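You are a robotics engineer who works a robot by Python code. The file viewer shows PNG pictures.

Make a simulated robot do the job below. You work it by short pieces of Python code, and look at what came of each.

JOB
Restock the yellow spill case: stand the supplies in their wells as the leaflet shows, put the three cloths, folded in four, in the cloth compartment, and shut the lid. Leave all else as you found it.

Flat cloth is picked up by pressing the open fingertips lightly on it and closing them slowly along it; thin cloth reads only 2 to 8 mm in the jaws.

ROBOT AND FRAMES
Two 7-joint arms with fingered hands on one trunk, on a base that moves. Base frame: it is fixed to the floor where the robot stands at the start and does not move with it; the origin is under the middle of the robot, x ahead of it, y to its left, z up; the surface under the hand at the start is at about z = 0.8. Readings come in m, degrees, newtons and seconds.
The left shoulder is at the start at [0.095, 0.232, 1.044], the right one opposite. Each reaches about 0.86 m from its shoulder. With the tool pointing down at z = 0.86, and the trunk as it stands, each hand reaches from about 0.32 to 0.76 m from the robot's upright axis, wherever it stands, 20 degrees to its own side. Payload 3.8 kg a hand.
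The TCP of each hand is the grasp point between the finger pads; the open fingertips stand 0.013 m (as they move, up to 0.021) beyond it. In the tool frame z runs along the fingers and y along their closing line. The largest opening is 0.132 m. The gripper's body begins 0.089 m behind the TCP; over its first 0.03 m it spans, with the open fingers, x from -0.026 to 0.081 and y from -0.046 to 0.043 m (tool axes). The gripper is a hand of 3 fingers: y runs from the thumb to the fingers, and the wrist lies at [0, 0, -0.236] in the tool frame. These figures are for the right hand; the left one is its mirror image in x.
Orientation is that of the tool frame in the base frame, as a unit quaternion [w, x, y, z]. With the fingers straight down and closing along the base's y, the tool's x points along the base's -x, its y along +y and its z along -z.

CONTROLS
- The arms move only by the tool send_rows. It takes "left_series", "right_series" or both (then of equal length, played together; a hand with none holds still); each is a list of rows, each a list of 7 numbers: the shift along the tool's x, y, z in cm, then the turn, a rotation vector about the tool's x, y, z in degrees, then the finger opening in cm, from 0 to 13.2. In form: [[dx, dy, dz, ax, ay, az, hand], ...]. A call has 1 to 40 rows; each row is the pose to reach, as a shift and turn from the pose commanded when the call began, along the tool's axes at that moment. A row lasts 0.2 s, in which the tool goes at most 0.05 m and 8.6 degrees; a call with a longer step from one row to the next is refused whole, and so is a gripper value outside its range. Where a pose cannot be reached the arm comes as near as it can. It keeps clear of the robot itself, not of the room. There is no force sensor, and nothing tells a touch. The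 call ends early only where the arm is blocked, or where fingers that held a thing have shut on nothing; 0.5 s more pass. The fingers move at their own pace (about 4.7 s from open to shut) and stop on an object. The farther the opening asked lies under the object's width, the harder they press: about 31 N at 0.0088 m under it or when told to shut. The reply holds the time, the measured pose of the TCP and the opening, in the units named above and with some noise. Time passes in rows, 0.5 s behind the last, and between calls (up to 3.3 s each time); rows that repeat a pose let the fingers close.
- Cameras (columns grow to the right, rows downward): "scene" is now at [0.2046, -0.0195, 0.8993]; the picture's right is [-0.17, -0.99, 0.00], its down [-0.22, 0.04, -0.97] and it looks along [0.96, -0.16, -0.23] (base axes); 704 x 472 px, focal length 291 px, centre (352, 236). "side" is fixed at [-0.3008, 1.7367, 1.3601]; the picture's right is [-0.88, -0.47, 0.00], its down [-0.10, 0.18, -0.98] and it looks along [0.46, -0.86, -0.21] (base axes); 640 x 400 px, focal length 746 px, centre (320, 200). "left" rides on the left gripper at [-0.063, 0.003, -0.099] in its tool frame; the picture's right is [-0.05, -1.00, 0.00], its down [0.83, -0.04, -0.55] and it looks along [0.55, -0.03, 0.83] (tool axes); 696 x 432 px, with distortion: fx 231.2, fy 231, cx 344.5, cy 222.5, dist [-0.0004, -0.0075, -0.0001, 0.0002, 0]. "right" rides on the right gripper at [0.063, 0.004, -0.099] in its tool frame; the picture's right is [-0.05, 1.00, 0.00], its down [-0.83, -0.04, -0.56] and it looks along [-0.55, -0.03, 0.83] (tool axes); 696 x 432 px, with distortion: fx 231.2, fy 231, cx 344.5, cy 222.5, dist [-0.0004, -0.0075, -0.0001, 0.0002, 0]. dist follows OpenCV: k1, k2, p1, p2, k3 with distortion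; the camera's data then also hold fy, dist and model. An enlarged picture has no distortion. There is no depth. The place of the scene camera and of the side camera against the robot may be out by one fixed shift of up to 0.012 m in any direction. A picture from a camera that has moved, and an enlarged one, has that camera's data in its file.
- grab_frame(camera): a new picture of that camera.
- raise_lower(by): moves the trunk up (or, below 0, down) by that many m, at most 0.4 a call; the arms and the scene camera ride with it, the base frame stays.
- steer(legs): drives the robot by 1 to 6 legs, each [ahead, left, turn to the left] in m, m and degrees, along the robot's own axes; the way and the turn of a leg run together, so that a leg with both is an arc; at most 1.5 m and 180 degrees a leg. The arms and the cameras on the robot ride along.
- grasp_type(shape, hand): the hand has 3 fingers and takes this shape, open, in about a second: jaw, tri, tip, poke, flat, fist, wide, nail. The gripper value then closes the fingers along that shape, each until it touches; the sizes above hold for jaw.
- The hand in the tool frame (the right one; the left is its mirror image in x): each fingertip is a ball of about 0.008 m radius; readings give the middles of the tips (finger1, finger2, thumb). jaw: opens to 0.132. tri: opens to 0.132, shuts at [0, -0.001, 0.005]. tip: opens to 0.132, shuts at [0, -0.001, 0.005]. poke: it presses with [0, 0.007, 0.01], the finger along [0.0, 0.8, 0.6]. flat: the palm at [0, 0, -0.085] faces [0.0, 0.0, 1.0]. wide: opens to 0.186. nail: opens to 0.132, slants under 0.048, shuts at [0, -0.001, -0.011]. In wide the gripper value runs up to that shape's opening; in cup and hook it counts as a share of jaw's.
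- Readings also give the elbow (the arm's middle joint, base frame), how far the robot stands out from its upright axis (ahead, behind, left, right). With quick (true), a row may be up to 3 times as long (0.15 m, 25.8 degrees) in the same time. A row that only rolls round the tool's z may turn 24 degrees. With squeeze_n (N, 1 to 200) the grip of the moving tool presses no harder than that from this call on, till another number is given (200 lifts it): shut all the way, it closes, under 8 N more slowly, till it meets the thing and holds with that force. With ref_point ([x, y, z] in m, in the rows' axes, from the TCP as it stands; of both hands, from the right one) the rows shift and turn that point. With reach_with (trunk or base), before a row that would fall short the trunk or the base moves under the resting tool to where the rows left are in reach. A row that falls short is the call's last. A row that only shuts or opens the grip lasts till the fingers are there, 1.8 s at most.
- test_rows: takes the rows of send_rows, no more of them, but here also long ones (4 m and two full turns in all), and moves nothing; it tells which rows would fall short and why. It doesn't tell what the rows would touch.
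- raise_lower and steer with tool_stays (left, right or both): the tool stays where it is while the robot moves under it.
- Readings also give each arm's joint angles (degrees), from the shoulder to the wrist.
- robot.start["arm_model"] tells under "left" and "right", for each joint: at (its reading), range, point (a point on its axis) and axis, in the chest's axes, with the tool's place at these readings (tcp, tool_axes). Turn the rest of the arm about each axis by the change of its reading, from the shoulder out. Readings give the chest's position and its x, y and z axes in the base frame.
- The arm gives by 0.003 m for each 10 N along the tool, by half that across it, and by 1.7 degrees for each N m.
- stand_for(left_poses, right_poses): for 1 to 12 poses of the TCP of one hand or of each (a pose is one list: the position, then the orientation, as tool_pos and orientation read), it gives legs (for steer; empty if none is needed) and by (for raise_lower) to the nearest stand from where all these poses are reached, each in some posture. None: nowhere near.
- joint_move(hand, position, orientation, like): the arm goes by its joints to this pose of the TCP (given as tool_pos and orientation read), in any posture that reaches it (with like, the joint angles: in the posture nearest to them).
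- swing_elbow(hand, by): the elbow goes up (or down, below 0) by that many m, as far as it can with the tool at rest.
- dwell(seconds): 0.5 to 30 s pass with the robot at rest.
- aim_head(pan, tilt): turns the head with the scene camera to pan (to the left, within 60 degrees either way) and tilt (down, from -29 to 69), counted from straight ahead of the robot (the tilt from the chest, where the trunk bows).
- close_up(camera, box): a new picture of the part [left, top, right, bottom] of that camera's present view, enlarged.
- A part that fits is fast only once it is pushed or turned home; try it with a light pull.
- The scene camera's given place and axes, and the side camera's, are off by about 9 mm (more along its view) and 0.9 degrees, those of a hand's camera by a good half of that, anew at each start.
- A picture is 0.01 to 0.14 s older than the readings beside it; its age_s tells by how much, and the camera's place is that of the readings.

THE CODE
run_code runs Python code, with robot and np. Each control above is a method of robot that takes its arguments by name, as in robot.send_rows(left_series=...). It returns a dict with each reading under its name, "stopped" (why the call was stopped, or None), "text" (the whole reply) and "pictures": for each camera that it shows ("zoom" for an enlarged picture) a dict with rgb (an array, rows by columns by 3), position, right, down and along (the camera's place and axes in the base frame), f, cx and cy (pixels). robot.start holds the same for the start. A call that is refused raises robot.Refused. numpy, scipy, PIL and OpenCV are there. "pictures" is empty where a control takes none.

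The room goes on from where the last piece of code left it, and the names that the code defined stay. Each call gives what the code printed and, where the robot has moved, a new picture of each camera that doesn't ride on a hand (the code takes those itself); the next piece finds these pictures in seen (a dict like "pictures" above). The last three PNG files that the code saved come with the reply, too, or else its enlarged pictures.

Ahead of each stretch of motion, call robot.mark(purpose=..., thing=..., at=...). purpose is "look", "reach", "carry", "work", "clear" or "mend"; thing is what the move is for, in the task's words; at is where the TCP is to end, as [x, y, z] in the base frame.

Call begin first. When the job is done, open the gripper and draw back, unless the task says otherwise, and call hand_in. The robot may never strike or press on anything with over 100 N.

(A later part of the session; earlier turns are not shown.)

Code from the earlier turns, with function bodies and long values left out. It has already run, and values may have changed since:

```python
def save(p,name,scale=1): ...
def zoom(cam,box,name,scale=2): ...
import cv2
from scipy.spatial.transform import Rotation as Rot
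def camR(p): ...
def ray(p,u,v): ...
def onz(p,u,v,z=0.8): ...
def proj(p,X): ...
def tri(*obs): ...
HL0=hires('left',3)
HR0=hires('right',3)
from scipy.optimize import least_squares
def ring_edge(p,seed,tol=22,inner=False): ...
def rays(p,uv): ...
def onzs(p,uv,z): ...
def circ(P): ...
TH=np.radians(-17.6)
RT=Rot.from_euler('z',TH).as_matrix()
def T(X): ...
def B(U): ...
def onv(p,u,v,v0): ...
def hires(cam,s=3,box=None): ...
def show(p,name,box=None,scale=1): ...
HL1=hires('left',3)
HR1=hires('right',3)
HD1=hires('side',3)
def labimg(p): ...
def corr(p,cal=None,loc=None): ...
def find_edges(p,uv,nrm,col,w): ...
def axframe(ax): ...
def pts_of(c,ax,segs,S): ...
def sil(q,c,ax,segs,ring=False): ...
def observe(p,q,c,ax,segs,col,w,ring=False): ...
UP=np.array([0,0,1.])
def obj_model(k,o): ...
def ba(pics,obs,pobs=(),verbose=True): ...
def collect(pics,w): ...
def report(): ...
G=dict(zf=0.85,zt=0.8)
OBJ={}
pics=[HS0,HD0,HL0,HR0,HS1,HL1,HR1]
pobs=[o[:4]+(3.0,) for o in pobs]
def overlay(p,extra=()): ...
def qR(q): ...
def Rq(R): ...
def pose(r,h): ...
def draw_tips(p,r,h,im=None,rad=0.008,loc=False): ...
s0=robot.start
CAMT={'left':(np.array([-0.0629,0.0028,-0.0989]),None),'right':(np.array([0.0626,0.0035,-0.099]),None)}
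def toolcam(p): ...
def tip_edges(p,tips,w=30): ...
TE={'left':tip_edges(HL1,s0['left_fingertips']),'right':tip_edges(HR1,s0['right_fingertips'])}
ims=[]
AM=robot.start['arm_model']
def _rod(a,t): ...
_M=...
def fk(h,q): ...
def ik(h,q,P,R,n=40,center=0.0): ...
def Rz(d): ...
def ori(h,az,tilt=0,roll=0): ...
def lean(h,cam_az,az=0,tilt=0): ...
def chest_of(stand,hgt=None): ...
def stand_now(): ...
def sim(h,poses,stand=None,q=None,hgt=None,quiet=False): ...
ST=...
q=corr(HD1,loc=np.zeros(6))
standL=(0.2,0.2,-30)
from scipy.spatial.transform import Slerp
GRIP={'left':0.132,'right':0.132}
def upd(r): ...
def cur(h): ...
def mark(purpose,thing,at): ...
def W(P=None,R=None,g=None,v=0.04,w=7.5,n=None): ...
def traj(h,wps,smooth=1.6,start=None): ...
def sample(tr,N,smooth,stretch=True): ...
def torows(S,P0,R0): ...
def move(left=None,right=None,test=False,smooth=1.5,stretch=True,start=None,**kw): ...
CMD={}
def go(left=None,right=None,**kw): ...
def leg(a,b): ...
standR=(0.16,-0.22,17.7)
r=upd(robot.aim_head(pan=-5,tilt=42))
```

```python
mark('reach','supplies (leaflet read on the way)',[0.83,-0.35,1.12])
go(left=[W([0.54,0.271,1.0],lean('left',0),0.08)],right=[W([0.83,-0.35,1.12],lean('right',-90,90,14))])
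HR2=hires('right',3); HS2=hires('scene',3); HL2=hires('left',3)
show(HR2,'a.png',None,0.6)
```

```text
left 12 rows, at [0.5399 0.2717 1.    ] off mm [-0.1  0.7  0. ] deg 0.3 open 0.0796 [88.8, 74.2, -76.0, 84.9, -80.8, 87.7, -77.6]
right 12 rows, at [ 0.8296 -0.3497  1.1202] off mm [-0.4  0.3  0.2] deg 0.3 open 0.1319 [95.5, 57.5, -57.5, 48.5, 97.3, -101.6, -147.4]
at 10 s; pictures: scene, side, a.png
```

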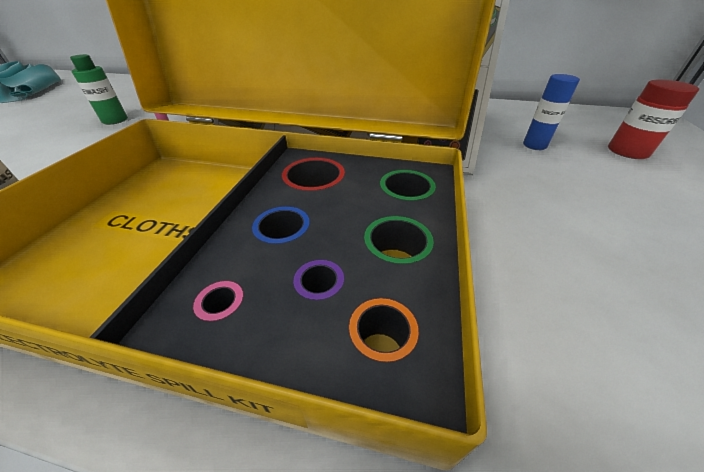

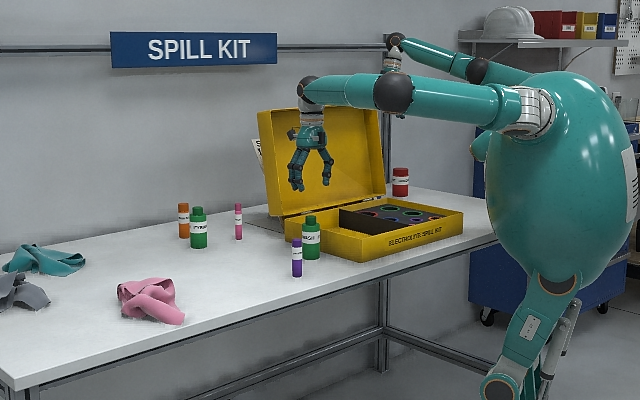

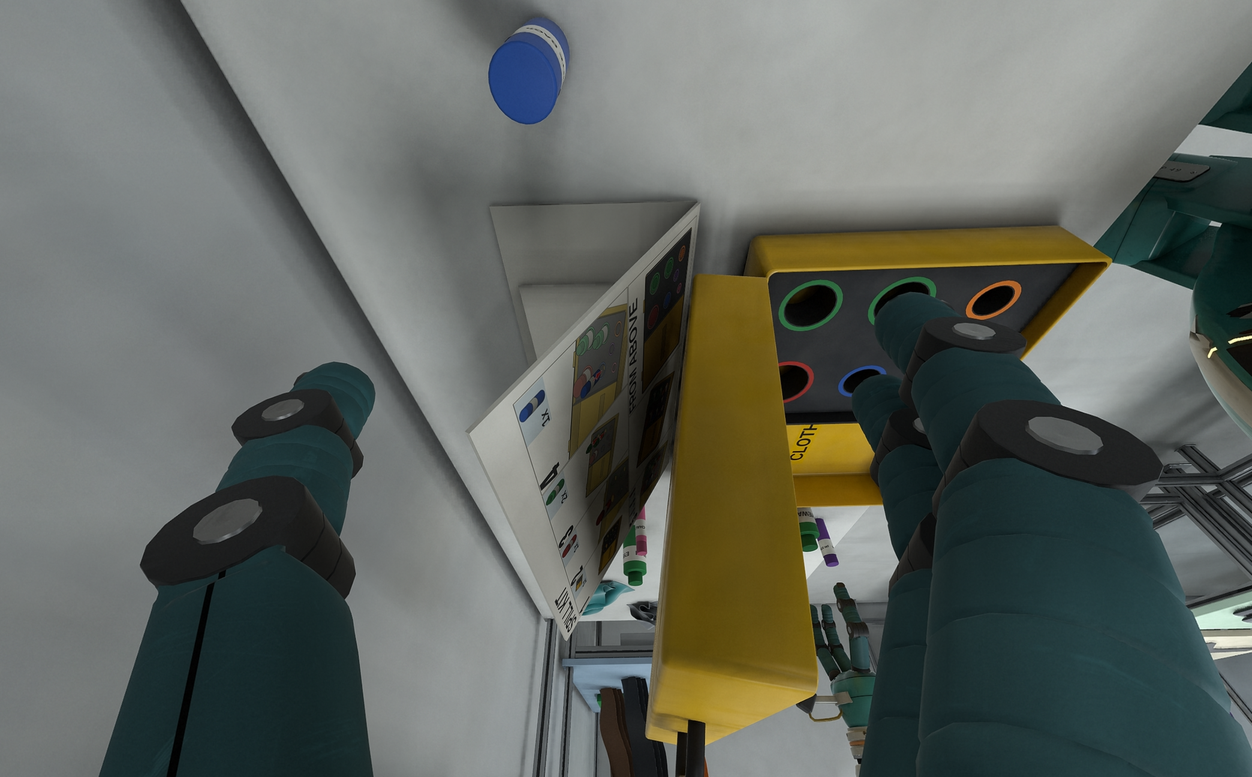

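```python
Z=hires('right',6,[250,105,400,362]); q=corr(Z); q2=corr(HR2)
BR=T(onz(q2,699/.6,203/.6,0.812)); TR=onv(q2,470/.6,432/.6,BR[1]); TL=T(onz(q2,566/.6,639/.6,TR[2])); print(BR,TR,TL)
ex=TR-TL; ey=BR-TR; Wd,Hd=1600,int(1600*np.linalg.norm(ey)/np.linalg.norm(ex))
gx,gy=np.meshgrid(np.linspace(-0.02,1.02,Wd),np.linspace(-0.02,1.02,Hd)); X=B(TL+gx[...,None]*ex+gy[...,None]*ey).reshape(-1,3)
uv=proj(q,X).reshape(Hd,Wd,2).astype(np.float32)-0.5
im=cv2.remap(Z['rgb'],uv[...,0],uv[...,1],cv2.INTER_CUBIC)
g=cv2.GaussianBlur(cv2.dilate(im.max(2),np.ones((151,151))).astype(np.float32),(0,0),80)
im=np.clip((im/g[...,None])**0.7*250,0,255).astype(np.uint8); show(im,'a.png')
```

```text
[ 0.7549 -0.2644  0.812 ] [ 0.9066 -0.2644  1.0693] [0.9172 0.1568 1.0693]
at 10 s; pictures: a.png
```

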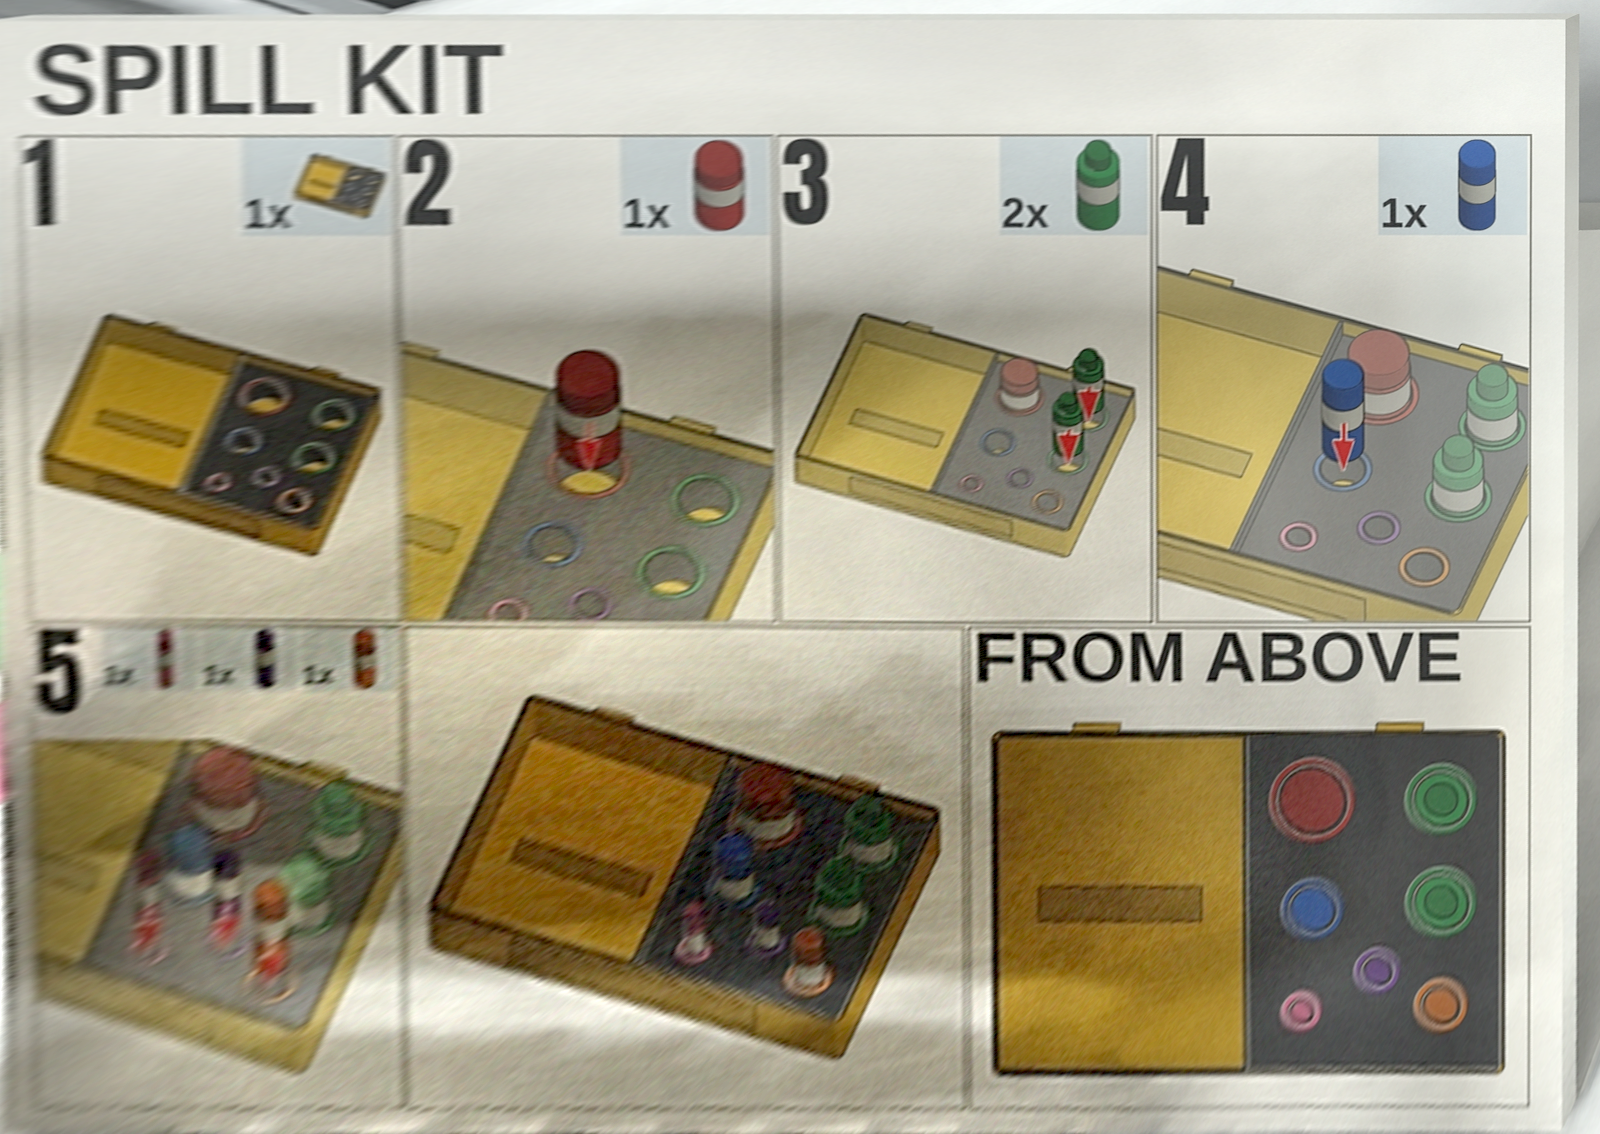

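```python
def localize(p,ws=(14,6,3),prior=(0.004,0.006),keys=None,quiet=False):
    """fit this picture's own pose offset to the known things"""
    p.setdefault('loc',np.zeros(6))
    for w in ws:
        q=corr(p); ob=[]
        for k,o in OBJ.items():
            if k in p.get('skip',()) or (keys and k not in keys): continue
            c,segs=obj_model(k,o); r=observe(p,q,c,UP,segs,o['col'],w,o['kind']=='ring')
            if r is not None: ob.append((k,c,segs)+r)
        def res(x):
            q=corr(p,loc=x); return np.concatenate([((proj(q,pts_of(c,UP,segs,S))-uv)*n).sum(1) for k,c,segs,S,uv,n in ob]+[3*x[:3]/prior[0],3*x[3:]/prior[1]])
        s=least_squares(res,p['loc'],loss='soft_l1',f_scale=1.5,x_scale=0.003); p['loc']=s.x
    if not quiet: print(p['cam'],'loc mm (bench)',np.round(T(s.x[:3])*1000,1),'deg',np.round(np.degrees(T(s.x[3:])),2),'med px %.2f'%np.median(np.abs(s.fun[:-6])),[(o[0],len(o[3])) for o in ob])
    return ob
for p in (HS2,HR2,HL2): localize(p)
pics+= [HS2,HR2,HL2]
for w in (4,3):
    obs=collect(pics,w); ba(pics,obs,pobs)
report()
for p in pics: print(p['cam'],T(p['loc'][:3])*1000,np.degrees(T(p['loc'][3:])))
print('head',T(HS2['position']))
show(overlay(HL2),'a.png',None,0.5)
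```

```text
scene loc mm (bench) [-2.4 -0.6  2.4] deg [-0.07 -0.02  0.01] med px 0.25 [('w_red', 40), ('w_g_far', 40), ('w_blue', 40), ('w_g_near', 40), ('w_purple', 40), ('w_pink', 40), ('w_orange', 40), ('g2', 47), ('blue', 48), ('red', 47)]
right loc mm (bench) [4.4 3.6 1.3] deg [-0.01 -0.1  -0.01] med px 0.31 [('w_red', 21), ('w_g_far', 40), ('w_blue', 27), ('w_g_near', 25), ('w_orange', 40), ('purple', 35), ('g1', 17), ('g2', 29), ('pink', 28), ('blue', 49)]
left loc mm (bench) [-0.6 -1.7 -0.1] deg [-0.46  0.08 -0.14] med px 0.35 [('w_blue', 34), ('w_purple', 40), ('w_pink', 40), ('w_orange', 21), ('g1', 20)]
rms 0.5355549457868154 med 0.2120159223476864
rms 0.44148806764644155 med 0.21640230382893277
{'zf': np.float64(0.8496900559852355), 'zt': np.float64(0.8055289049839532)}
left [3.3037 2.8657 5.5508] [-0.1883 -0.5201  0.641 ]
right [-0.4901  0.8555  9.1844] [0.1225 0.2945 0.1865]
scene [ 1.438   5.073  -1.1682] [-0.7434  0.1307  0.4367]
side [ 0.6267  0.566  -6.0344] [-0.0303  0.1009 -0.0096]
w_red [ 0.5976 -0.2551  0.0366] [ 0.6467 -0.0625]
w_g_far [ 0.5625 -0.3596  0.0306] [ 0.6449 -0.1727]
w_blue [ 0.5074 -0.2249  0.0266] [ 0.5516 -0.0609]
w_g_near [ 0.477  -0.3309  0.0306] [ 0.5547 -0.1712]
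w_purple [ 0.4376 -0.2595  0.0196] [ 0.4956 -0.1151]
w_pink [ 0.4251 -0.1867  0.0171] [ 0.4616 -0.0494]
w_orange [ 0.3915 -0.3022  0.0231] [ 0.4646 -0.1697]
purple [0.5508 0.2454] [0.4508 0.4005]
g1 [0.5956 0.0937] [0.5394 0.2694]
g2 [0.9193 0.1446] [0.8325 0.4158]
orange [1.0172 0.0826] [0.9446 0.3863]
pink [0.8674 0.0263] [0.8188 0.2873]
blue [ 0.7262 -0.6239] [ 0.8808 -0.3751]
red [ 0.6909 -0.7639] [ 0.8895 -0.5193]
{'purple': array([0.0119, 0.0115, 0.0899]), 'green': array([0.0227, 0.0141, 0.11  ]), 'orange': array([0.0151, 0.0148, 0.0978]), 'pink': array([0.0093, 0.0091, 0.1029]), 'blue': array([0.0188, 0.0188, 0.1033]), 'red': array([0.0287, 0.028 , 0.0984])}
cFL [0.4575 0.0775 0.8686] [0.4126 0.2122 0.8686]
cFR [ 0.3228 -0.3315  0.87  ] [ 0.408  -0.2184  0.87  ]
cBR [ 0.6008 -0.427   0.8689] [ 0.7018 -0.2254  0.8689]
cBL [ 0.7373 -0.0144  0.8696] [0.7071 0.2092 0.8696]
tFR [ 0.1253 -0.7573  0.8012] [ 0.3484 -0.684   0.8012]
lidTL [ 0.7923 -0.0313  1.1702] [0.7647 0.2097 1.1702]
lidTR [ 0.6495 -0.4424  1.1708] [ 0.7529 -0.2253  1.1708]
scene [ 0.3815  0.1225 -0.4251] [-0.0052  0.0345  0.0028]
side [-0.  0.  0.] [-0.  0. -0.]
left [-0.6567  0.0478  0.3871] [ 0.0801 -0.0102  0.0047]
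right [-0.0408 -0.2299  0.5239] [ 0.032   0.0362 -0.0586]
scene [0.1472 0.1521 0.0537] [ 0.0168 -0.0133  0.0059]
left [-0.3033  0.0512 -0.6663] [ 0.0979  0.0541 -0.0055]
right [ 0.0395  0.7542 -1.5092] [0.1214 0.097  0.0654]
scene [-0.3704 -0.3158  0.6643] [-0.0156 -0.0129 -0.003 ]
right [0.8687 0.6745 0.1369] [ 0.0567 -0.0829 -0.0264]
left [-0.0219 -1.9723 -0.0808] [-0.3269  0.0399 -0.1005]
head [ 0.365  -0.1683  1.029 ]
at 10 s; pictures: a.png
```

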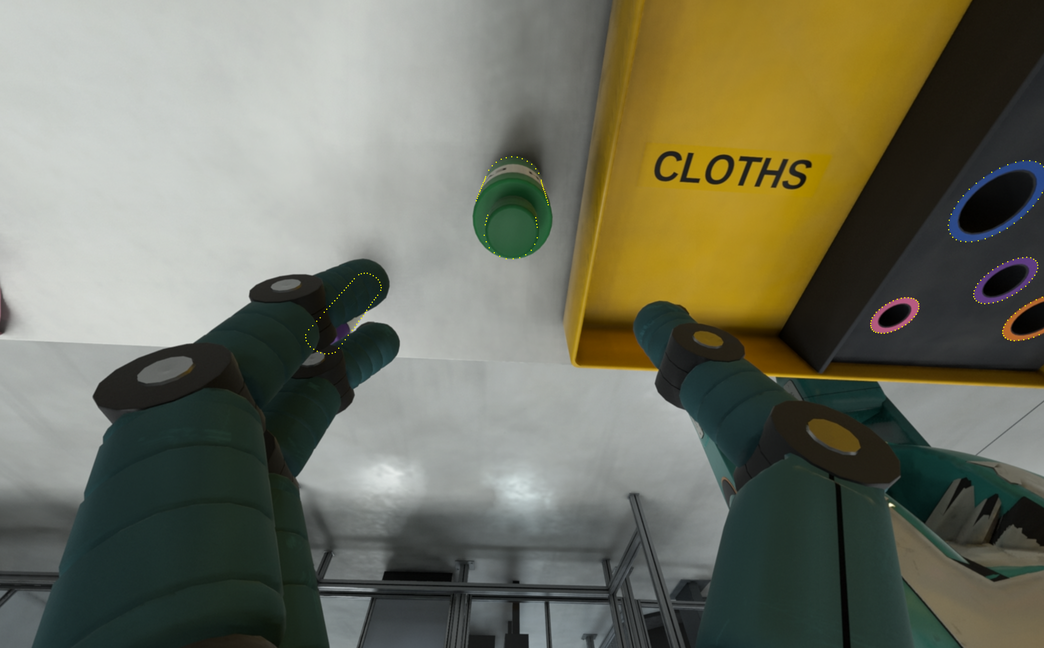

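```python
def tool_err(p):
    """true minus told TCP place (bench axes), from a localized hand picture"""
    h=p['cam']; return T(p['loc'][:3]+np.cross(p['loc'][3:],np.array(ST[h+'_tool_pos'])-p['position']))
def at(k,z): return np.r_[T(np.r_[OBJ[k]['x'][:2],0])[:2],z]
for h,p in (('left',HL1),('right',HR1)):
    q=corr(toolcam(p))
    for (j,e),c in zip(TE[h],s0[h+'_fingertips']):
        if len(e): print(h,j,np.round(np.linalg.norm(np.cross(rays(q,e),np.array(c)-q['position']),axis=1)*1000,1))
eL,eR=tool_err(HL2),tool_err(HR2); print(eL,eR)
Rred=lean('right',175,-5,12)
mark('reach','supplies: absorbent and eyewash',at('red',0.89))
go(left=[W(at('g1',G['zt']+0.082)-eL,None,0.072,v=0.03)],right=[W([0.86,-0.47,1.03],lean('right',-150,10,12),0.088),W(at('red',0.95)-eR,Rred)])
HR3=hires('right',3); HL3=hires('left',3); localize(HR3); localize(HL3); print(tool_err(HR3),tool_err(HL3))
show(np.vstack([overlay(HR3)[200:950,300:1800],overlay(HL3)[200:950,300:1800]]),'a.png',None,0.6)
```

```text
left 0 [ 7.6  7.8  8.1  8.3  8.6  8.8  9.1  9.2  9.4  9.7  9.8 10.1 10.3 10.5]
left 1 [ 7.   7.3  7.7  7.9  8.2  8.4  8.7  8.9  9.1  9.3  9.6  9.8 10.  10.4]
left 2 [ 4.1  4.6  5.   5.4  5.9  6.5  6.8  7.2  7.7  8.1  8.6  9.   9.6 10. ]
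right 0 [7.6 7.7 7.8 7.8]
right 1 [8.1 8.1 8.2 8.3 8.2 8.2 8.3 8.3 8.2 8.2 8.3 8.3 8.3 8.3]
[-0.0001 -0.0024 -0.    ] [0.001  0.0008 0.0002]
left 15 rows, at [0.54   0.2716 0.8879] off mm [ 0.4 -0.2  0.3] deg 0.2 open 0.0714 [78.5, 70.0, -78.5, 84.0, -86.6, 76.0, -76.9]
right 15 rows, at [ 0.8884 -0.5202  0.9489] off mm [-0.1 -0.2 -0.9] deg 0.5 open 0.087 [77.7, 65.3, -64.9, 50.2, 85.9, -78.2, -65.7]
right loc mm (bench) [2.9 0.2 0. ] deg [ 0.1  -0.05  0.13] med px 0.62 [('blue', 47), ('red', 43)]
left loc mm (bench) [-0.9 -1.9  0.6] deg [-0.12  0.05  0.01] med px 0.72 [('g1', 17)]
[0.003  0.0006 0.0001] [-0.001  -0.0022  0.0006]
at 13 s; pictures: scene, side, a.png
```

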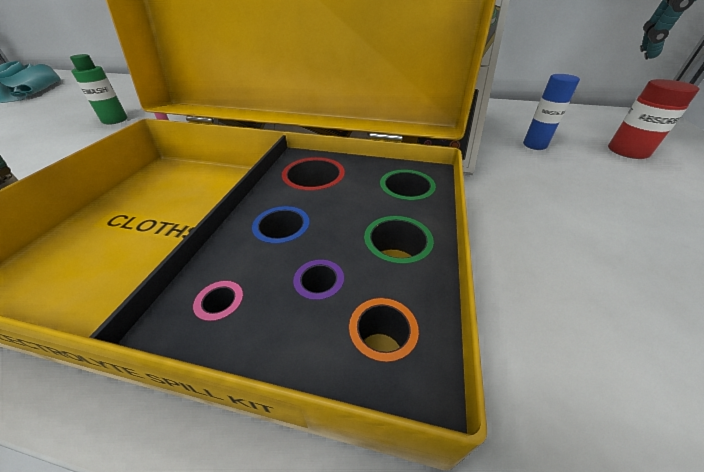

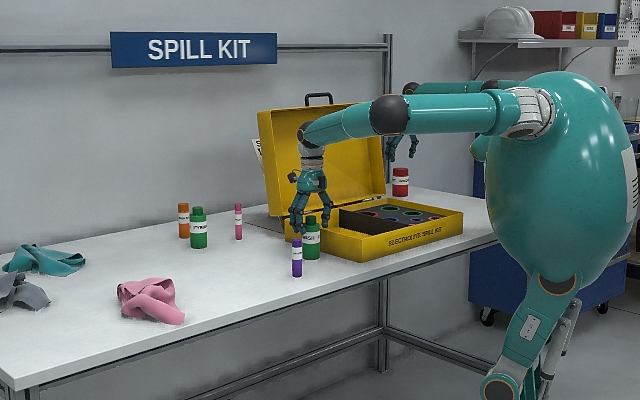

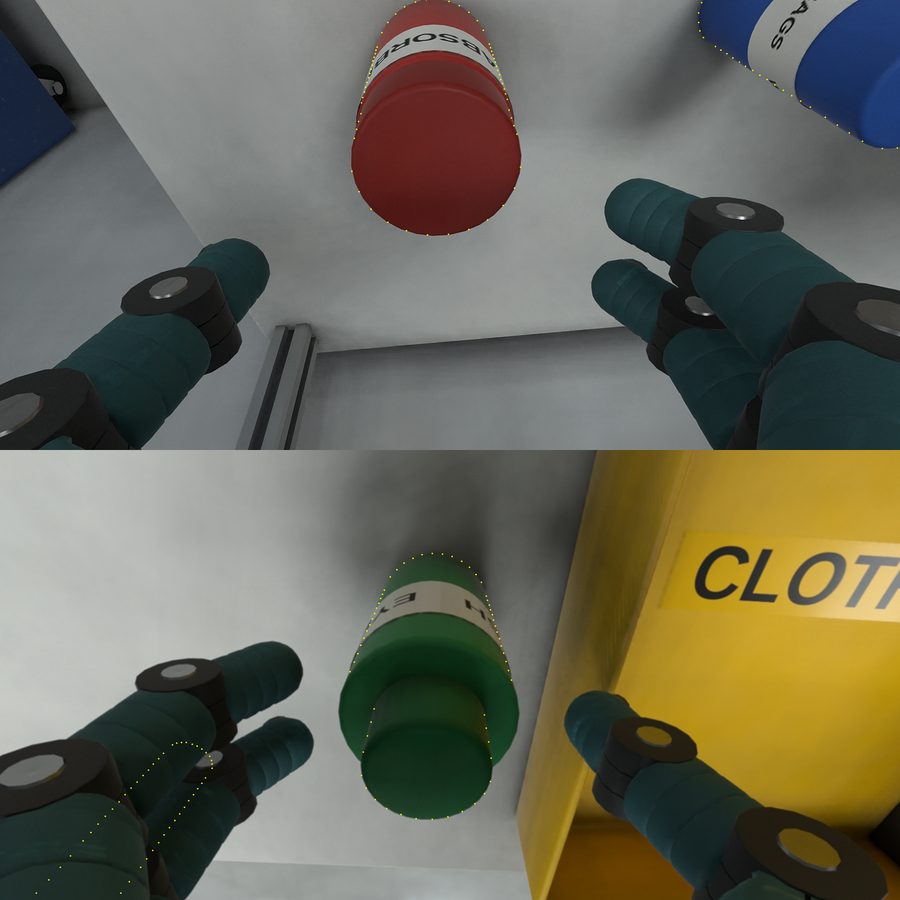

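```python
def tip_edges(p,tips,w=18):
    q=corr(toolcam(p)); lab=labimg(p); out=[]
    for j,c in enumerate(tips):
        c=np.array(c); d=c-q['position']; d/=np.linalg.norm(d); f=np.array([0,-np.sign(c[1])*0.5,1.]); f-=(f@d)*d; f/=np.linalg.norm(f); g=np.cross(d,f)
        an=np.radians(np.linspace(-65,65,18)); E=np.cos(an)[:,None]*f+np.sin(an)[:,None]*g
        uv=proj(q,c+0.0082*E); n=uv-proj(q,c); n/=np.linalg.norm(n,axis=1,keepdims=True)
        t=np.arange(-w,w,0.5); Pp=uv[:,None]+t[None,:,None]*n[:,None]-0.5
        s=cv2.remap(lab,Pp[...,0].astype(np.float32),Pp[...,1].astype(np.float32),cv2.INTER_LINEAR)
        gr=np.linalg.norm(s[:,2:]-s[:,:-2],axis=2); k=gr.argmax(1)+1; ii=np.arange(len(k))
        ok=(gr.max(1)>3)&(s[ii,np.maximum(k-6,0),1]<-3)&(s[ii,np.minimum(k+6,len(t)-1),0]>s[ii,np.maximum(k-6,0),0]+8)
        if ok.sum()>3: out.append((p,c,(uv+t[k][:,None]*n)[ok]))
    return out
TIPS=tip_edges(HL1,s0['left_fingertips'])+tip_edges(HR1,s0['right_fingertips'])+tip_edges(HL3,ST['left_fingertips'])+tip_edges(HR3,ST['right_fingertips'])+tip_edges(HR2,s0['right_fingertips'])
def tipres(t):
    p,c,e=t; q=corr(toolcam(p)); return (np.linalg.norm(np.cross(rays(q,e),c-q['position']),axis=1)-0.0082)*1000
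src=open('ba.py').read().replace("        out.append((x-x0)/0.2)","        out.append((x-x0)/0.2); out+=[tipres(t)/0.3 for t in TIPS]"); open('ba.py','w').write(src); exec(src)
pics+=[HR3,HL3]
for w in (4,3):
    obs=collect(pics,w); ba(pics,obs,pobs)
report()
for t in TIPS: print(t[0]['cam'],len(t[2]),np.round([tipres(t).mean(),tipres(t).std()],2))
for p in pics: print(p['cam'],T(p['loc'][:3])*1000,np.degrees(T(p['loc'][3:])))
eL,eR=tool_err(HL3),tool_err(HR3); print(eL,eR, cur('left')[0]+eL, at('g1',0))
```

```text
rms 0.5801633864828369 med 0.22985803177507433
rms 0.49399445451760443 med 0.22585956469177487
{'zf': np.float64(0.847523112306662), 'zt': np.float64(0.8033515373315262)}
left [ 1.9289 -0.6275  6.39  ] [-0.1704 -0.5072  0.8163]
right [-0.4448 -0.1815 10.239 ] [0.0995 0.3164 0.3776]
scene [-0.3573  6.5795  0.087 ] [-0.7483  0.2409  0.5068]
side [-4.7664  1.7193 -8.2717] [-0.053   0.2096  0.0211]
w_red [ 0.5983 -0.2544  0.0366] [ 0.6473 -0.0615]
w_g_far [ 0.563  -0.3589  0.0306] [ 0.6452 -0.1718]
w_blue [ 0.5081 -0.2239  0.0266] [ 0.552  -0.0598]
w_g_near [ 0.4775 -0.3299  0.0306] [ 0.5549 -0.1701]
w_purple [ 0.4382 -0.2584  0.0196] [ 0.4958 -0.1138]
w_pink [ 0.4258 -0.1855  0.0171] [ 0.462 -0.048]
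w_orange [ 0.392  -0.301   0.0231] [ 0.4647 -0.1684]
purple [0.5526 0.2466] [0.4522 0.4022]
g1 [0.5971 0.0947] [0.5405 0.2709]
g2 [0.9213 0.145 ] [0.8344 0.4167]
orange [1.0193 0.0827] [0.9466 0.387 ]
pink [0.8691 0.0267] [0.8204 0.2882]
blue [ 0.7263 -0.6239] [ 0.881 -0.375]
red [ 0.6905 -0.7637] [ 0.8891 -0.5191]
{'purple': array([0.0119, 0.0114, 0.0903]), 'green': array([0.0227, 0.014 , 0.1103]), 'orange': array([0.0151, 0.0148, 0.0979]), 'pink': array([0.0093, 0.0091, 0.103 ]), 'blue': array([0.0189, 0.0189, 0.1031]), 'red': array([0.0288, 0.028 , 0.0983])}
cFL [0.4589 0.0789 0.8666] [0.4136 0.2139 0.8666]
cFR [ 0.3231 -0.3303  0.8678] [ 0.4079 -0.2172  0.8678]
cBR [ 0.6012 -0.4265  0.8667] [ 0.702  -0.2247  0.8667]
cBL [ 0.7387 -0.0138  0.8675] [0.7083 0.2102 0.8675]
tFR [ 0.1241 -0.757   0.7987] [ 0.3471 -0.684   0.7987]
lidTL [ 0.7938 -0.0309  1.1684] [0.766  0.2106 1.1684]
lidTR [ 0.6499 -0.4421  1.1688] [ 0.7531 -0.2249  1.1688]
left 10 [-0.18  0.17]
left 12 [-0.11  0.05]
right 18 [-0.16  0.18]
right 17 [0.47 0.15]
right 15 [-0.51  0.17]
left 9 [0.56 0.54]
left 12 [0.  0.1]
left 6 [0.05 0.13]
right 18 [-0.29  0.18]
right 18 [0.15 0.47]
right 18 [0.82 0.08]
right 18 [-0.23  0.2 ]
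scene [ 0.2178  0.3934 -0.4452] [-0.0171  0.054  -0.0115]
side [-0.  0. -0.] [ 0.  0. -0.]
left [-1.4576 -0.3624  1.0427] [0.1619 0.0303 0.0181]
right [ 0.2689  0.5973 -0.0452] [-0.0304  0.0001 -0.0429]
scene [-0.0508  0.132  -0.0839] [-0.0045 -0.0175  0.0042]
left [-0.9818 -0.2546 -0.0238] [0.1638 0.1115 0.0045]
right [ 0.3118  1.6589 -2.0496] [0.0272 0.0645 0.085 ]
scene [ 0.1288 -0.5976  0.5862] [ 0.0183 -0.0096 -0.0031]
right [ 0.8542  0.6227 -0.1902] [ 0.0378 -0.2345 -0.0449]
left [-1.037  -2.325   0.5457] [-0.2154  0.0692 -0.1125]
right [ 2.4473  0.5335 -0.7633] [-0.0419  0.0118  0.0177]
left [-2.3709 -2.0866  1.0473] [-0.0339  0.026   0.0093]
[-0.0024 -0.0022  0.0011] [ 0.0024  0.0005 -0.0008] [0.5375 0.2694 0.889 ] [0.5405 0.2709 0.    ]
at 13 s; pictures: none, as the robot has not moved
```

```python
mark('reach','supplies: absorbent and eyewash',at('red',0.89))
PL=at('g1',G['zt']+0.084)-eL; PR=at('red',G['zt']+0.086)-eR
go(left=[W(PL,None,0.0,n=1),W(n=8)],right=[W(PR,None,0.082,v=0.025),W(n=0.5),W(g=0.0,n=6)],stretch=False,squeeze_n=14)
print(ST['left_fingertips'],ST['right_fingertips'])
a=robot.grab_frame(camera='left')['pictures']['left']; b=robot.grab_frame(camera='right')['pictures']['right']
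show(np.hstack([a['rgb'],b['rgb']]),'a.png')
```

```text
left 11 rows, at [0.5433 0.2729 0.8861] off mm [ 0.4 -0.1 -0.2] deg 0.0 open 0.0388 [78.4, 69.4, -78.5, 82.9, -86.6, 76.0, -77.4]
right 11 rows, at [ 0.8864 -0.5192  0.8899] off mm [-0.3  0.4 -0.2] deg 0.1 open 0.0486 [72.3, 62.6, -64.5, 49.1, 84.7, -72.5, -65.6]
[[-0.013, 0.0279, 0.0057], [0.0121, 0.0278, 0.0043], [-0.0003, -0.027, 0.0045]] [[0.0116, 0.0319, 0.0057], [-0.0118, 0.0312, 0.0053], [-0.0008, -0.0343, 0.0038]]
at 15 s; pictures: scene, side, a.png
```

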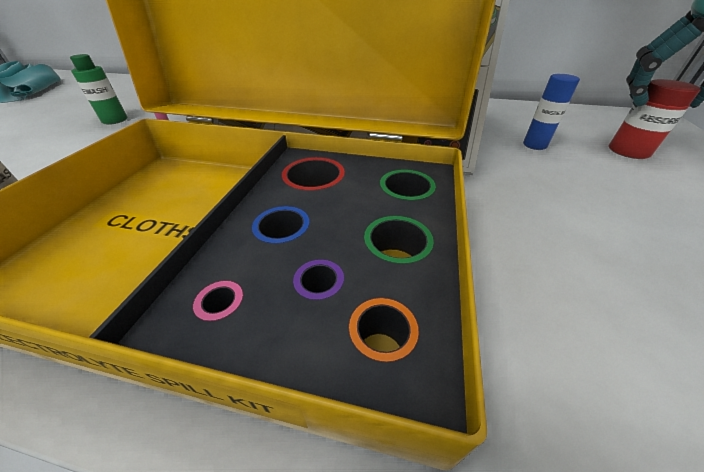

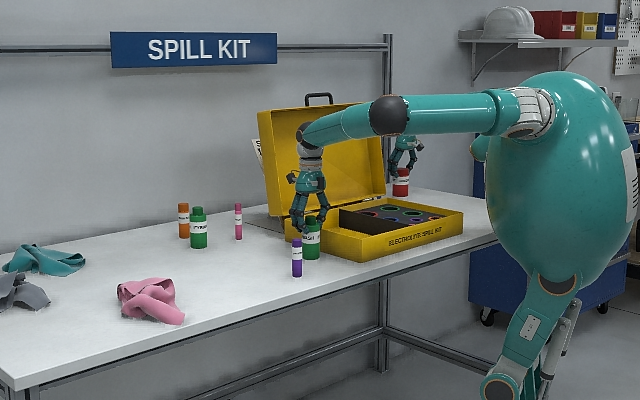

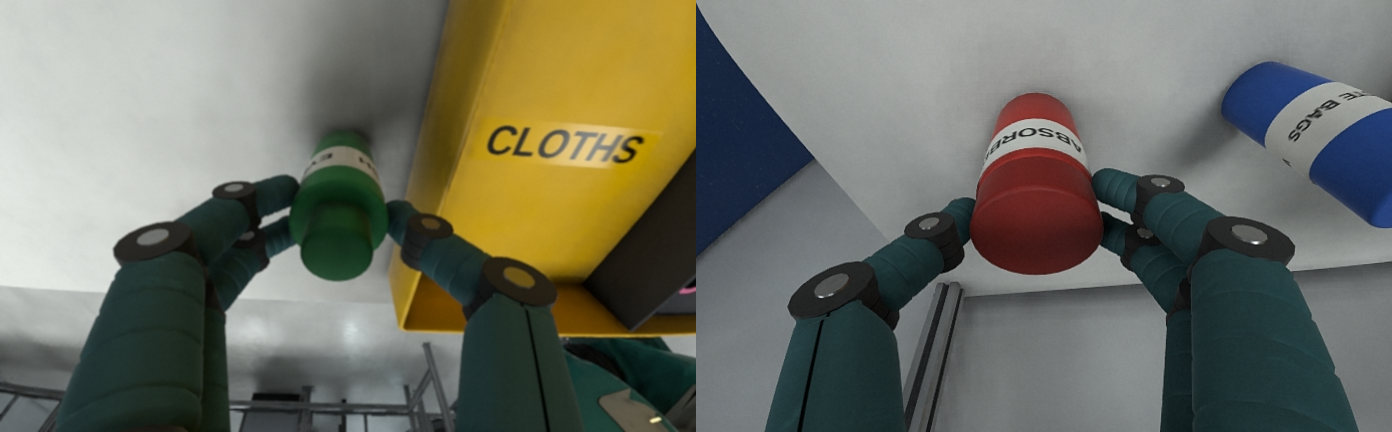

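```python
HELD={}
def take(h,k,e):
    """note the thing's place in the hand: base centre and axis in the tool frame"""
    o=OBJ.pop(k); P,R=cur(h); c=np.r_[T(np.r_[o['x'][:2],0])[:2],G['zt']]
    HELD[h]=dict(k=k,o=o,c=R.T@(c-P-e),a=R.T@UP,segs=obj_model(k,o)[1])
def fit_held(h,ps,ws=(16,7,3),quiet=False):
    Hh=HELD[h]; P,R=cur(h); e=tool_err(ps[0]); c0=B(P+e+R@Hh['c']); a0=B(R@Hh['a']); Lh=Hh['segs'][-1][1]*0.8
    e1,e2,_=axframe(a0); x=np.zeros(5)
    def mk(x):
        a=a0+x[3]*e1+x[4]*e2; a/=np.linalg.norm(a); return c0+Lh*a0+x[:3]-Lh*a,a
    Q=[corr(p) for p in ps]
    for w in ws:
        c,a=mk(x); ob=[(q,observe(p,q,c,a,Hh['segs'],Hh['o']['col'],w)) for p,q in zip(ps,Q)]; ob=[(q,)+o for q,o in ob if o is not None]
        def res(x):
            c,a=mk(x); return np.concatenate([((proj(q,pts_of(c,a,Hh['segs'],S))-uv)*n).sum(1) for q,S,uv,n in ob]+[x[:3]/0.003,x[3:]/0.1])
        s=least_squares(res,x,loss='soft_l1',f_scale=1.0,x_scale=0.003); x=s.x
    c,a=mk(x); Hh['wc'],Hh['wa']=T(c),T(a); Hh['c']=R.T@(T(c)-P-e); Hh['a']=R.T@T(a); Hh['e']=e
    if not quiet: print('held',Hh['k'],'base',T(c),'lean deg',np.round(np.degrees(T(a)[:2]),1),'med px %.2f'%np.median(np.abs(s.fun[:-5])),[len(o[1]) for o in ob])
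    return (c,a,Hh['segs'],False)
def pose_for(h,base,R=None,e=None):
    """told tool pose that stands the held thing upright with its base at base"""
    Hh=HELD[h]; R=cur(h)[1] if R is None else R; a=R@Hh['a']; v=np.cross(a,UP); R=Rot.from_rotvec(v*np.arcsin(np.linalg.norm(v))/max(np.linalg.norm(v),1e-9)).as_matrix()@R
    return np.array(base)-R@Hh['c']-(Hh.get('e',np.zeros(3)) if e is None else e),R
def box_round(cam,p,X,m=25):
    uv=proj(p,B(X)); W_,H_={'scene':(704,472),'side':(640,400)}.get(cam,(696,432))
    return [float(max(0,uv[:,0].min()-m)),float(max(0,uv[:,1].min()-m)),float(min(W_,uv[:,0].max()+m)),float(min(H_,uv[:,1].max()+m))]
def check(h,well,name='a.png'):
    ph=hires(h,3); ps=hires('scene',3); localize(ph,keys=[k for k in OBJ if k.startswith('w_')]); localize(ps,keys=[k for k in OBJ if k.startswith('w_')])
    ex=fit_held(h,[ph,ps]); print('off the well, mm',np.round(1000*(HELD[h]['wc']-at(well,G['zf'])),1))
    ims=[]
    for p in (ph,ps):
        u,v=proj(corr(p),B(HELD[h]['wc']+[0,0,0.03]))[0]; u=int(np.clip(u,350,p['rgb'].shape[1]-350)); v=int(np.clip(v,300,p['rgb'].shape[0]-300))
        ims.append(overlay(p,[ex])[v-300:v+300,u-350:u+350])
    show(np.hstack(ims),name,None,0.8); return ph,ps
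take('left','g1',eL); take('right','red',eR)
P,R=pose_for('right',at('w_red',G['zf']+0.014),lean('right',190,10,12),e=np.array([0.001,0.001,0]))
mark('carry','absorbent',P)
go(left=[W(PL+[0,0,0.09],v=0.03),W([0.55,0.19,0.985])],right=[W(PR+[0,0,0.045],v=0.025),W([0.80,-0.49,0.975]),W([0.65,-0.36,0.985]),W([0.625,-0.15,0.985],R),W(P+[0,0,0.02]),W(P,v=0.02)])
ph,ps=check('right','w_red')
```

```text
left 20 rows, at [0.5491 0.1901 0.9849] off mm [-0.9  0.1 -0.1] deg 0.2 open 0.0388 [89.6, 69.2, -75.8, 93.9, -82.4, 86.3, -63.6]
right 20 rows, at [ 0.6477 -0.0618  0.9474] off mm [1.8 0.3 0.1] deg 0.3 open 0.0483 [92.5, 28.5, -72.1, 83.7, 76.1, -87.9, -8.6]
right loc mm (bench) [-4.4  0.8 -1. ] deg [0.02 0.11 0.11] med px 0.37 [('w_red', 23), ('w_g_far', 40), ('w_blue', 8)]
scene loc mm (bench) [ 0.  -0.8  0.5] deg [ 0.04 -0.04 -0.  ] med px 0.14 [('w_red', 28), ('w_g_far', 40), ('w_blue', 40), ('w_g_near', 40), ('w_purple', 40), ('w_pink', 40), ('w_orange', 40)]
held red base [ 0.6452 -0.0616  0.8608] lean deg [-0.8 -0.1] med px 0.77 [36, 29]
off the well, mm [-2.  -0.1 13.3]
at 20 s; pictures: scene, side, a.png
```

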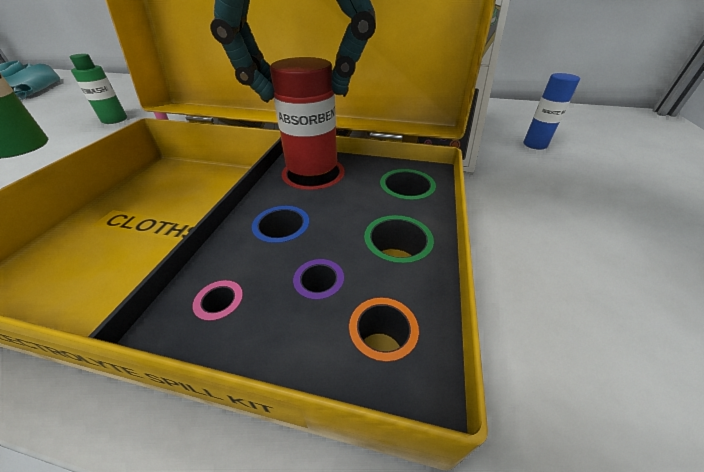

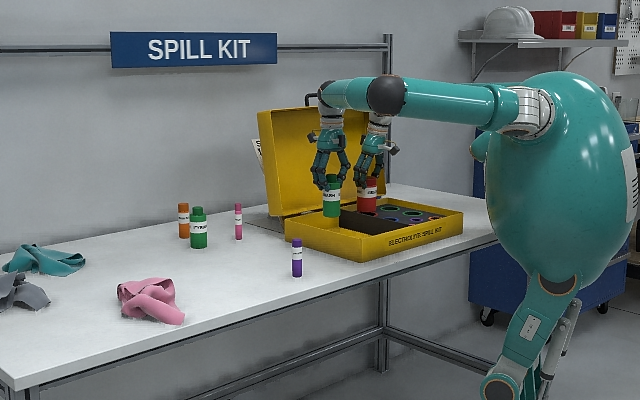

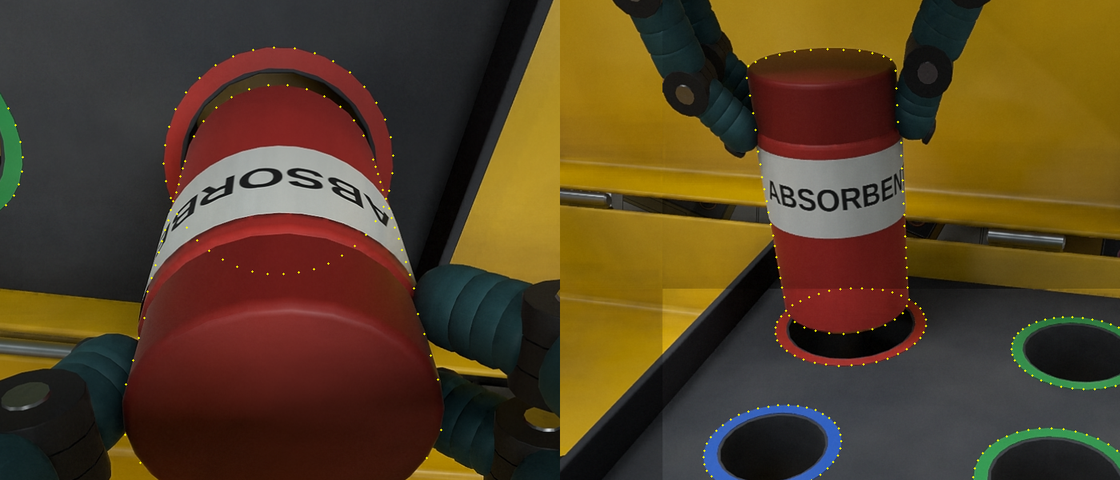

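```python
def insert(h,well,gopen,depth_z=None):
    zb=G['zt']+0.0035 if depth_z is None else depth_z
    P1,R=pose_for(h,at(well,G['zf']+0.008)); P2,_=pose_for(h,at(well,G['zf']-0.008)); P3,_=pose_for(h,at(well,zb))
    mark('carry',NAME[HELD[h]['k']],P3)
    go(**{h:[W(P1,R,n=1.5),W(P2,v=0.008),W(P3,v=0.014)]})
    p=hires(h,3); s=hires('scene',3); ks=[k for k in OBJ if k.startswith('w_')]; localize(s,keys=ks,quiet=True); localize(p,keys=ks,quiet=True)
    ex=fit_held(h,[p,s]); print('base over the bench mm %.1f'%(1000*(HELD[h]['wc'][2]-G['zt'])),'off',np.round(1000*(HELD[h]['wc']-at(well,0))[:2],1))
    return P3
NAME=dict(red='absorbent',g1='eyewash',g2='eyewash',blue='waste bags',pink='chalk',purple='pH strips',orange='skin gel')
P3=insert('right','w_red',0.075)
```

```text
right 8 rows, at [ 0.6511 -0.0611  0.8947] off mm [0.1 0.5 1.2] deg 0.4 open 0.0483 [88.0, 26.3, -74.5, 80.8, 72.2, -83.8, -9.5]
held red base [ 0.6514 -0.0603  0.8075] lean deg [-2.5 -0.4] med px 0.78 [30, 9]
base over the bench mm 4.1 off [4.1 1.3]
at 22 s; pictures: scene, side, 251_zoom.png, 252_zoom.png, 253_zoom.png
```

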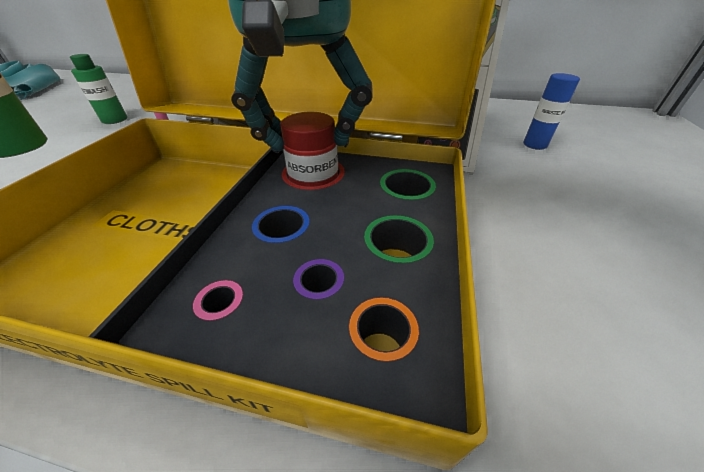

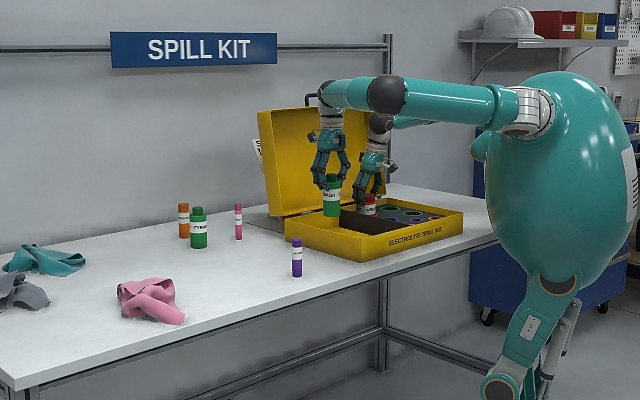

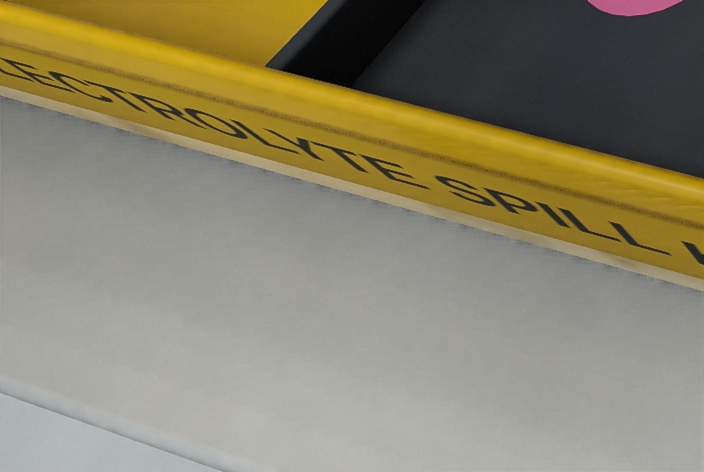

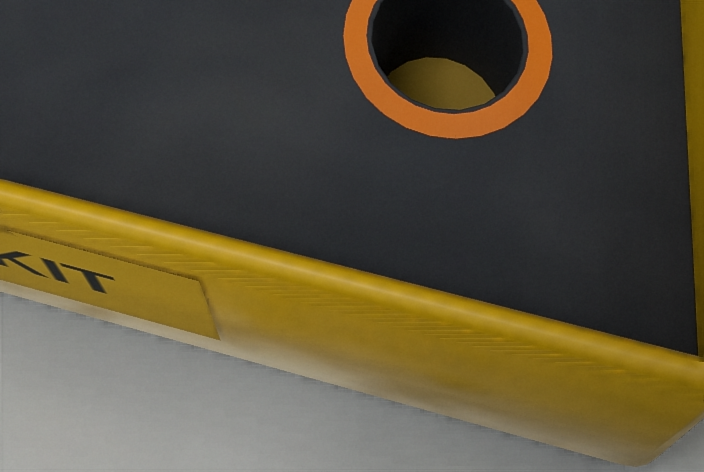

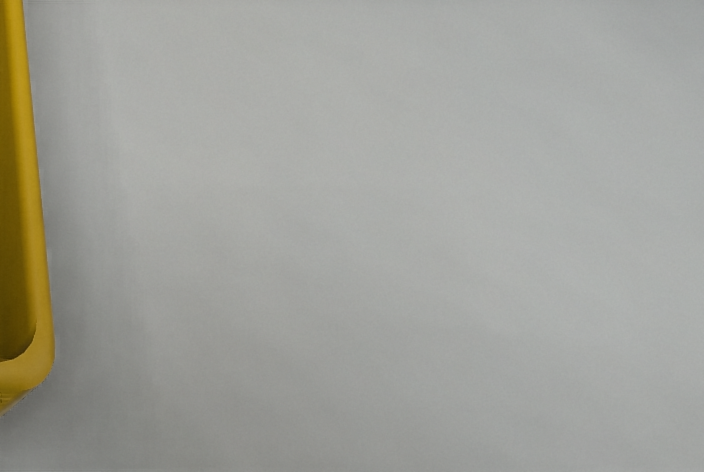

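```python
def blank(): show(np.zeros((8,8,3),np.uint8),'a.png')
HELD.pop('right')
P,R=pose_for('left',at('w_g_far',G['zf']+0.014),lean('left',10),e=np.array([0,0,0.]))
Rblue=lean('right',183,3,12)
mark('clear','absorbent',P3+[0,0,0.07])
go(right=[W(g=0.070,n=3),W(P3+[-0.008,0,0.06],v=0.03)],smooth=1.0)
mark('carry','eyewash',P)
go(left=[W(n=1),W([0.555,-0.08,0.985],R),W([0.60,-0.165,0.975]),W(P+[0,0,0.012]),W(P,v=0.015)],right=[W([0.66,-0.33,0.99],Rblue,0.066),W([0.80,-0.385,0.975]),W(at('blue',0.95)-eR)],stretch=False)
ph,ps=check('left','w_g_far')
HR4=hires('right',3); localize(HR4,keys=['blue']); eR=tool_err(HR4); print(eR)
```

```text
right 6 rows, at [ 0.6433 -0.062   0.9522] off mm [ 0.3 -0.4 -1.3] deg 0.5 open 0.0697 [92.2, 28.3, -70.6, 83.8, 76.5, -89.4, -8.7]
left 15 rows, at [ 0.6453 -0.1724  0.9465] off mm [-0.2 -0.5  1.2] deg 0.4 open 0.0388 [101.5, 13.9, -79.0, 63.5, -85.7, 85.6, -28.1]
right 15 rows, at [ 0.8776 -0.376   0.9521] off mm [-1.  -0.4  1.3] deg 0.2 open 0.0653 [82.8, 56.0, -66.6, 57.6, 82.4, -79.8, -56.3]
left loc mm (bench) [-1.  -1.3  1.6] deg [ 0.04 -0.11 -0.03] med px 0.26 [('w_red', 25), ('w_g_far', 24), ('w_blue', 10), ('w_purple', 22), ('w_orange', 40)]
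scene loc mm (bench) [-0.  -0.7  0.5] deg [ 0.03 -0.05 -0.01] med px 0.13 [('w_red', 26), ('w_g_far', 29), ('w_blue', 40), ('w_g_near', 40), ('w_purple', 40), ('w_pink', 40), ('w_orange', 40)]
held g1 base [ 0.6438 -0.1733  0.8643] lean deg [ 0.  -0.3] med px 0.75 [16, 28]
off the well, mm [-1.4 -1.5 16.8]
right loc mm (bench) [ 1.5  0.9 -0.6] deg [0.12 0.14 0.01] med px 0.26 [('blue', 46)]
[ 0.0013  0.0011 -0.0008]
at 28 s; pictures: scene, side, a.png
```

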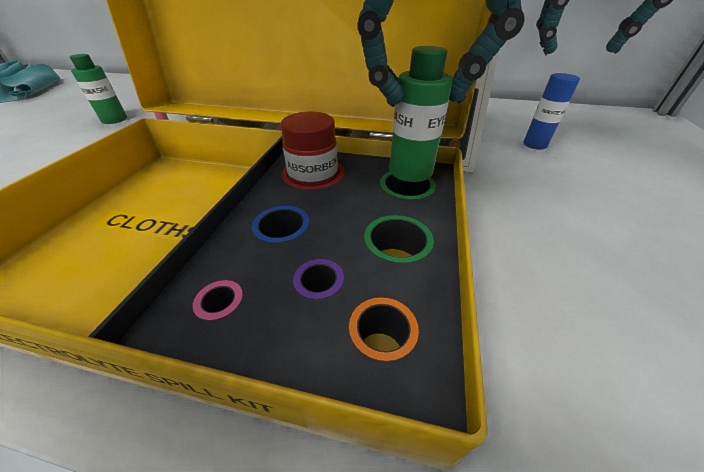

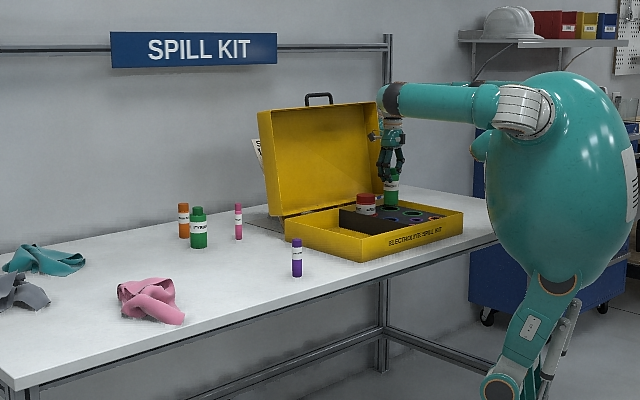

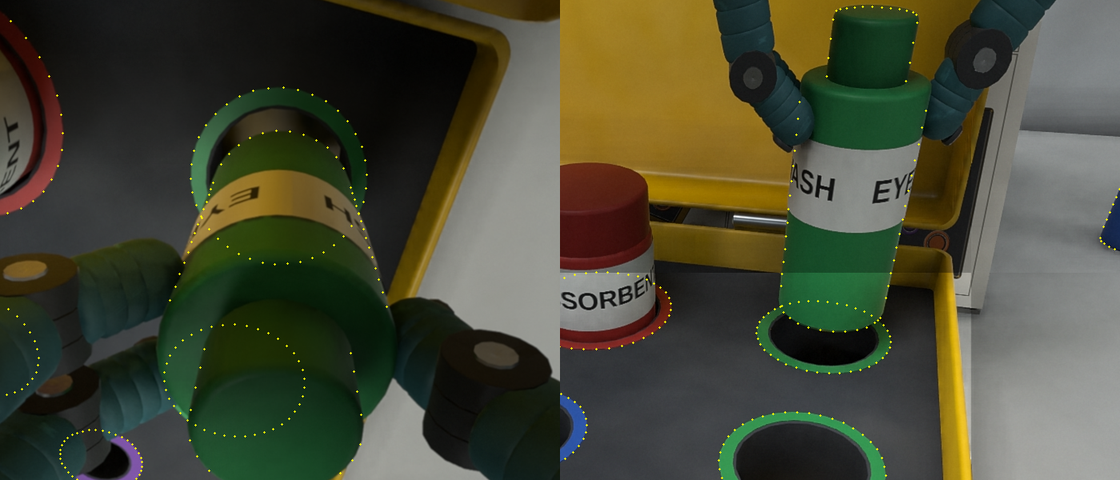

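```python
def ins_wps(h,well):
    P1,R=pose_for(h,at(well,G['zf']+0.008)); P2,_=pose_for(h,at(well,G['zf']-0.008)); P3,_=pose_for(h,at(well,G['zt']+0.004))
    return [W(P1,R,n=1.5),W(P2,v=0.008),W(P3,v=0.014)],P3
wl,P3=ins_wps('left','w_g_far'); PR=at('blue',G['zt']+0.09)-eR
mark('carry','eyewash',P3)
go(left=wl,right=[W(PR,None,0.06,v=0.025),W(n=0.5),W(g=0.0,n=5)],stretch=False,squeeze_n=14)
a=robot.grab_frame(camera='left')['pictures']['left']; b=robot.grab_frame(camera='right')['pictures']['right']
show(np.hstack([a['rgb'],b['rgb']]),'a.png',None,0.8)
```

```text
left 10 rows, at [ 0.6468 -0.1703  0.8905] off mm [0.  0.2 1. ] deg 0.2 open 0.0388 [96.8, 11.7, -81.9, 61.4, -88.7, 81.0, -29.1]
right 10 rows, at [ 0.8797 -0.3762  0.8937] off mm [ 0.  -0.1 -0.4] deg 0.2 open 0.0316 [77.9, 52.8, -66.7, 54.6, 80.3, -74.4, -57.1]
at 30 s; pictures: scene, side, a.png
```

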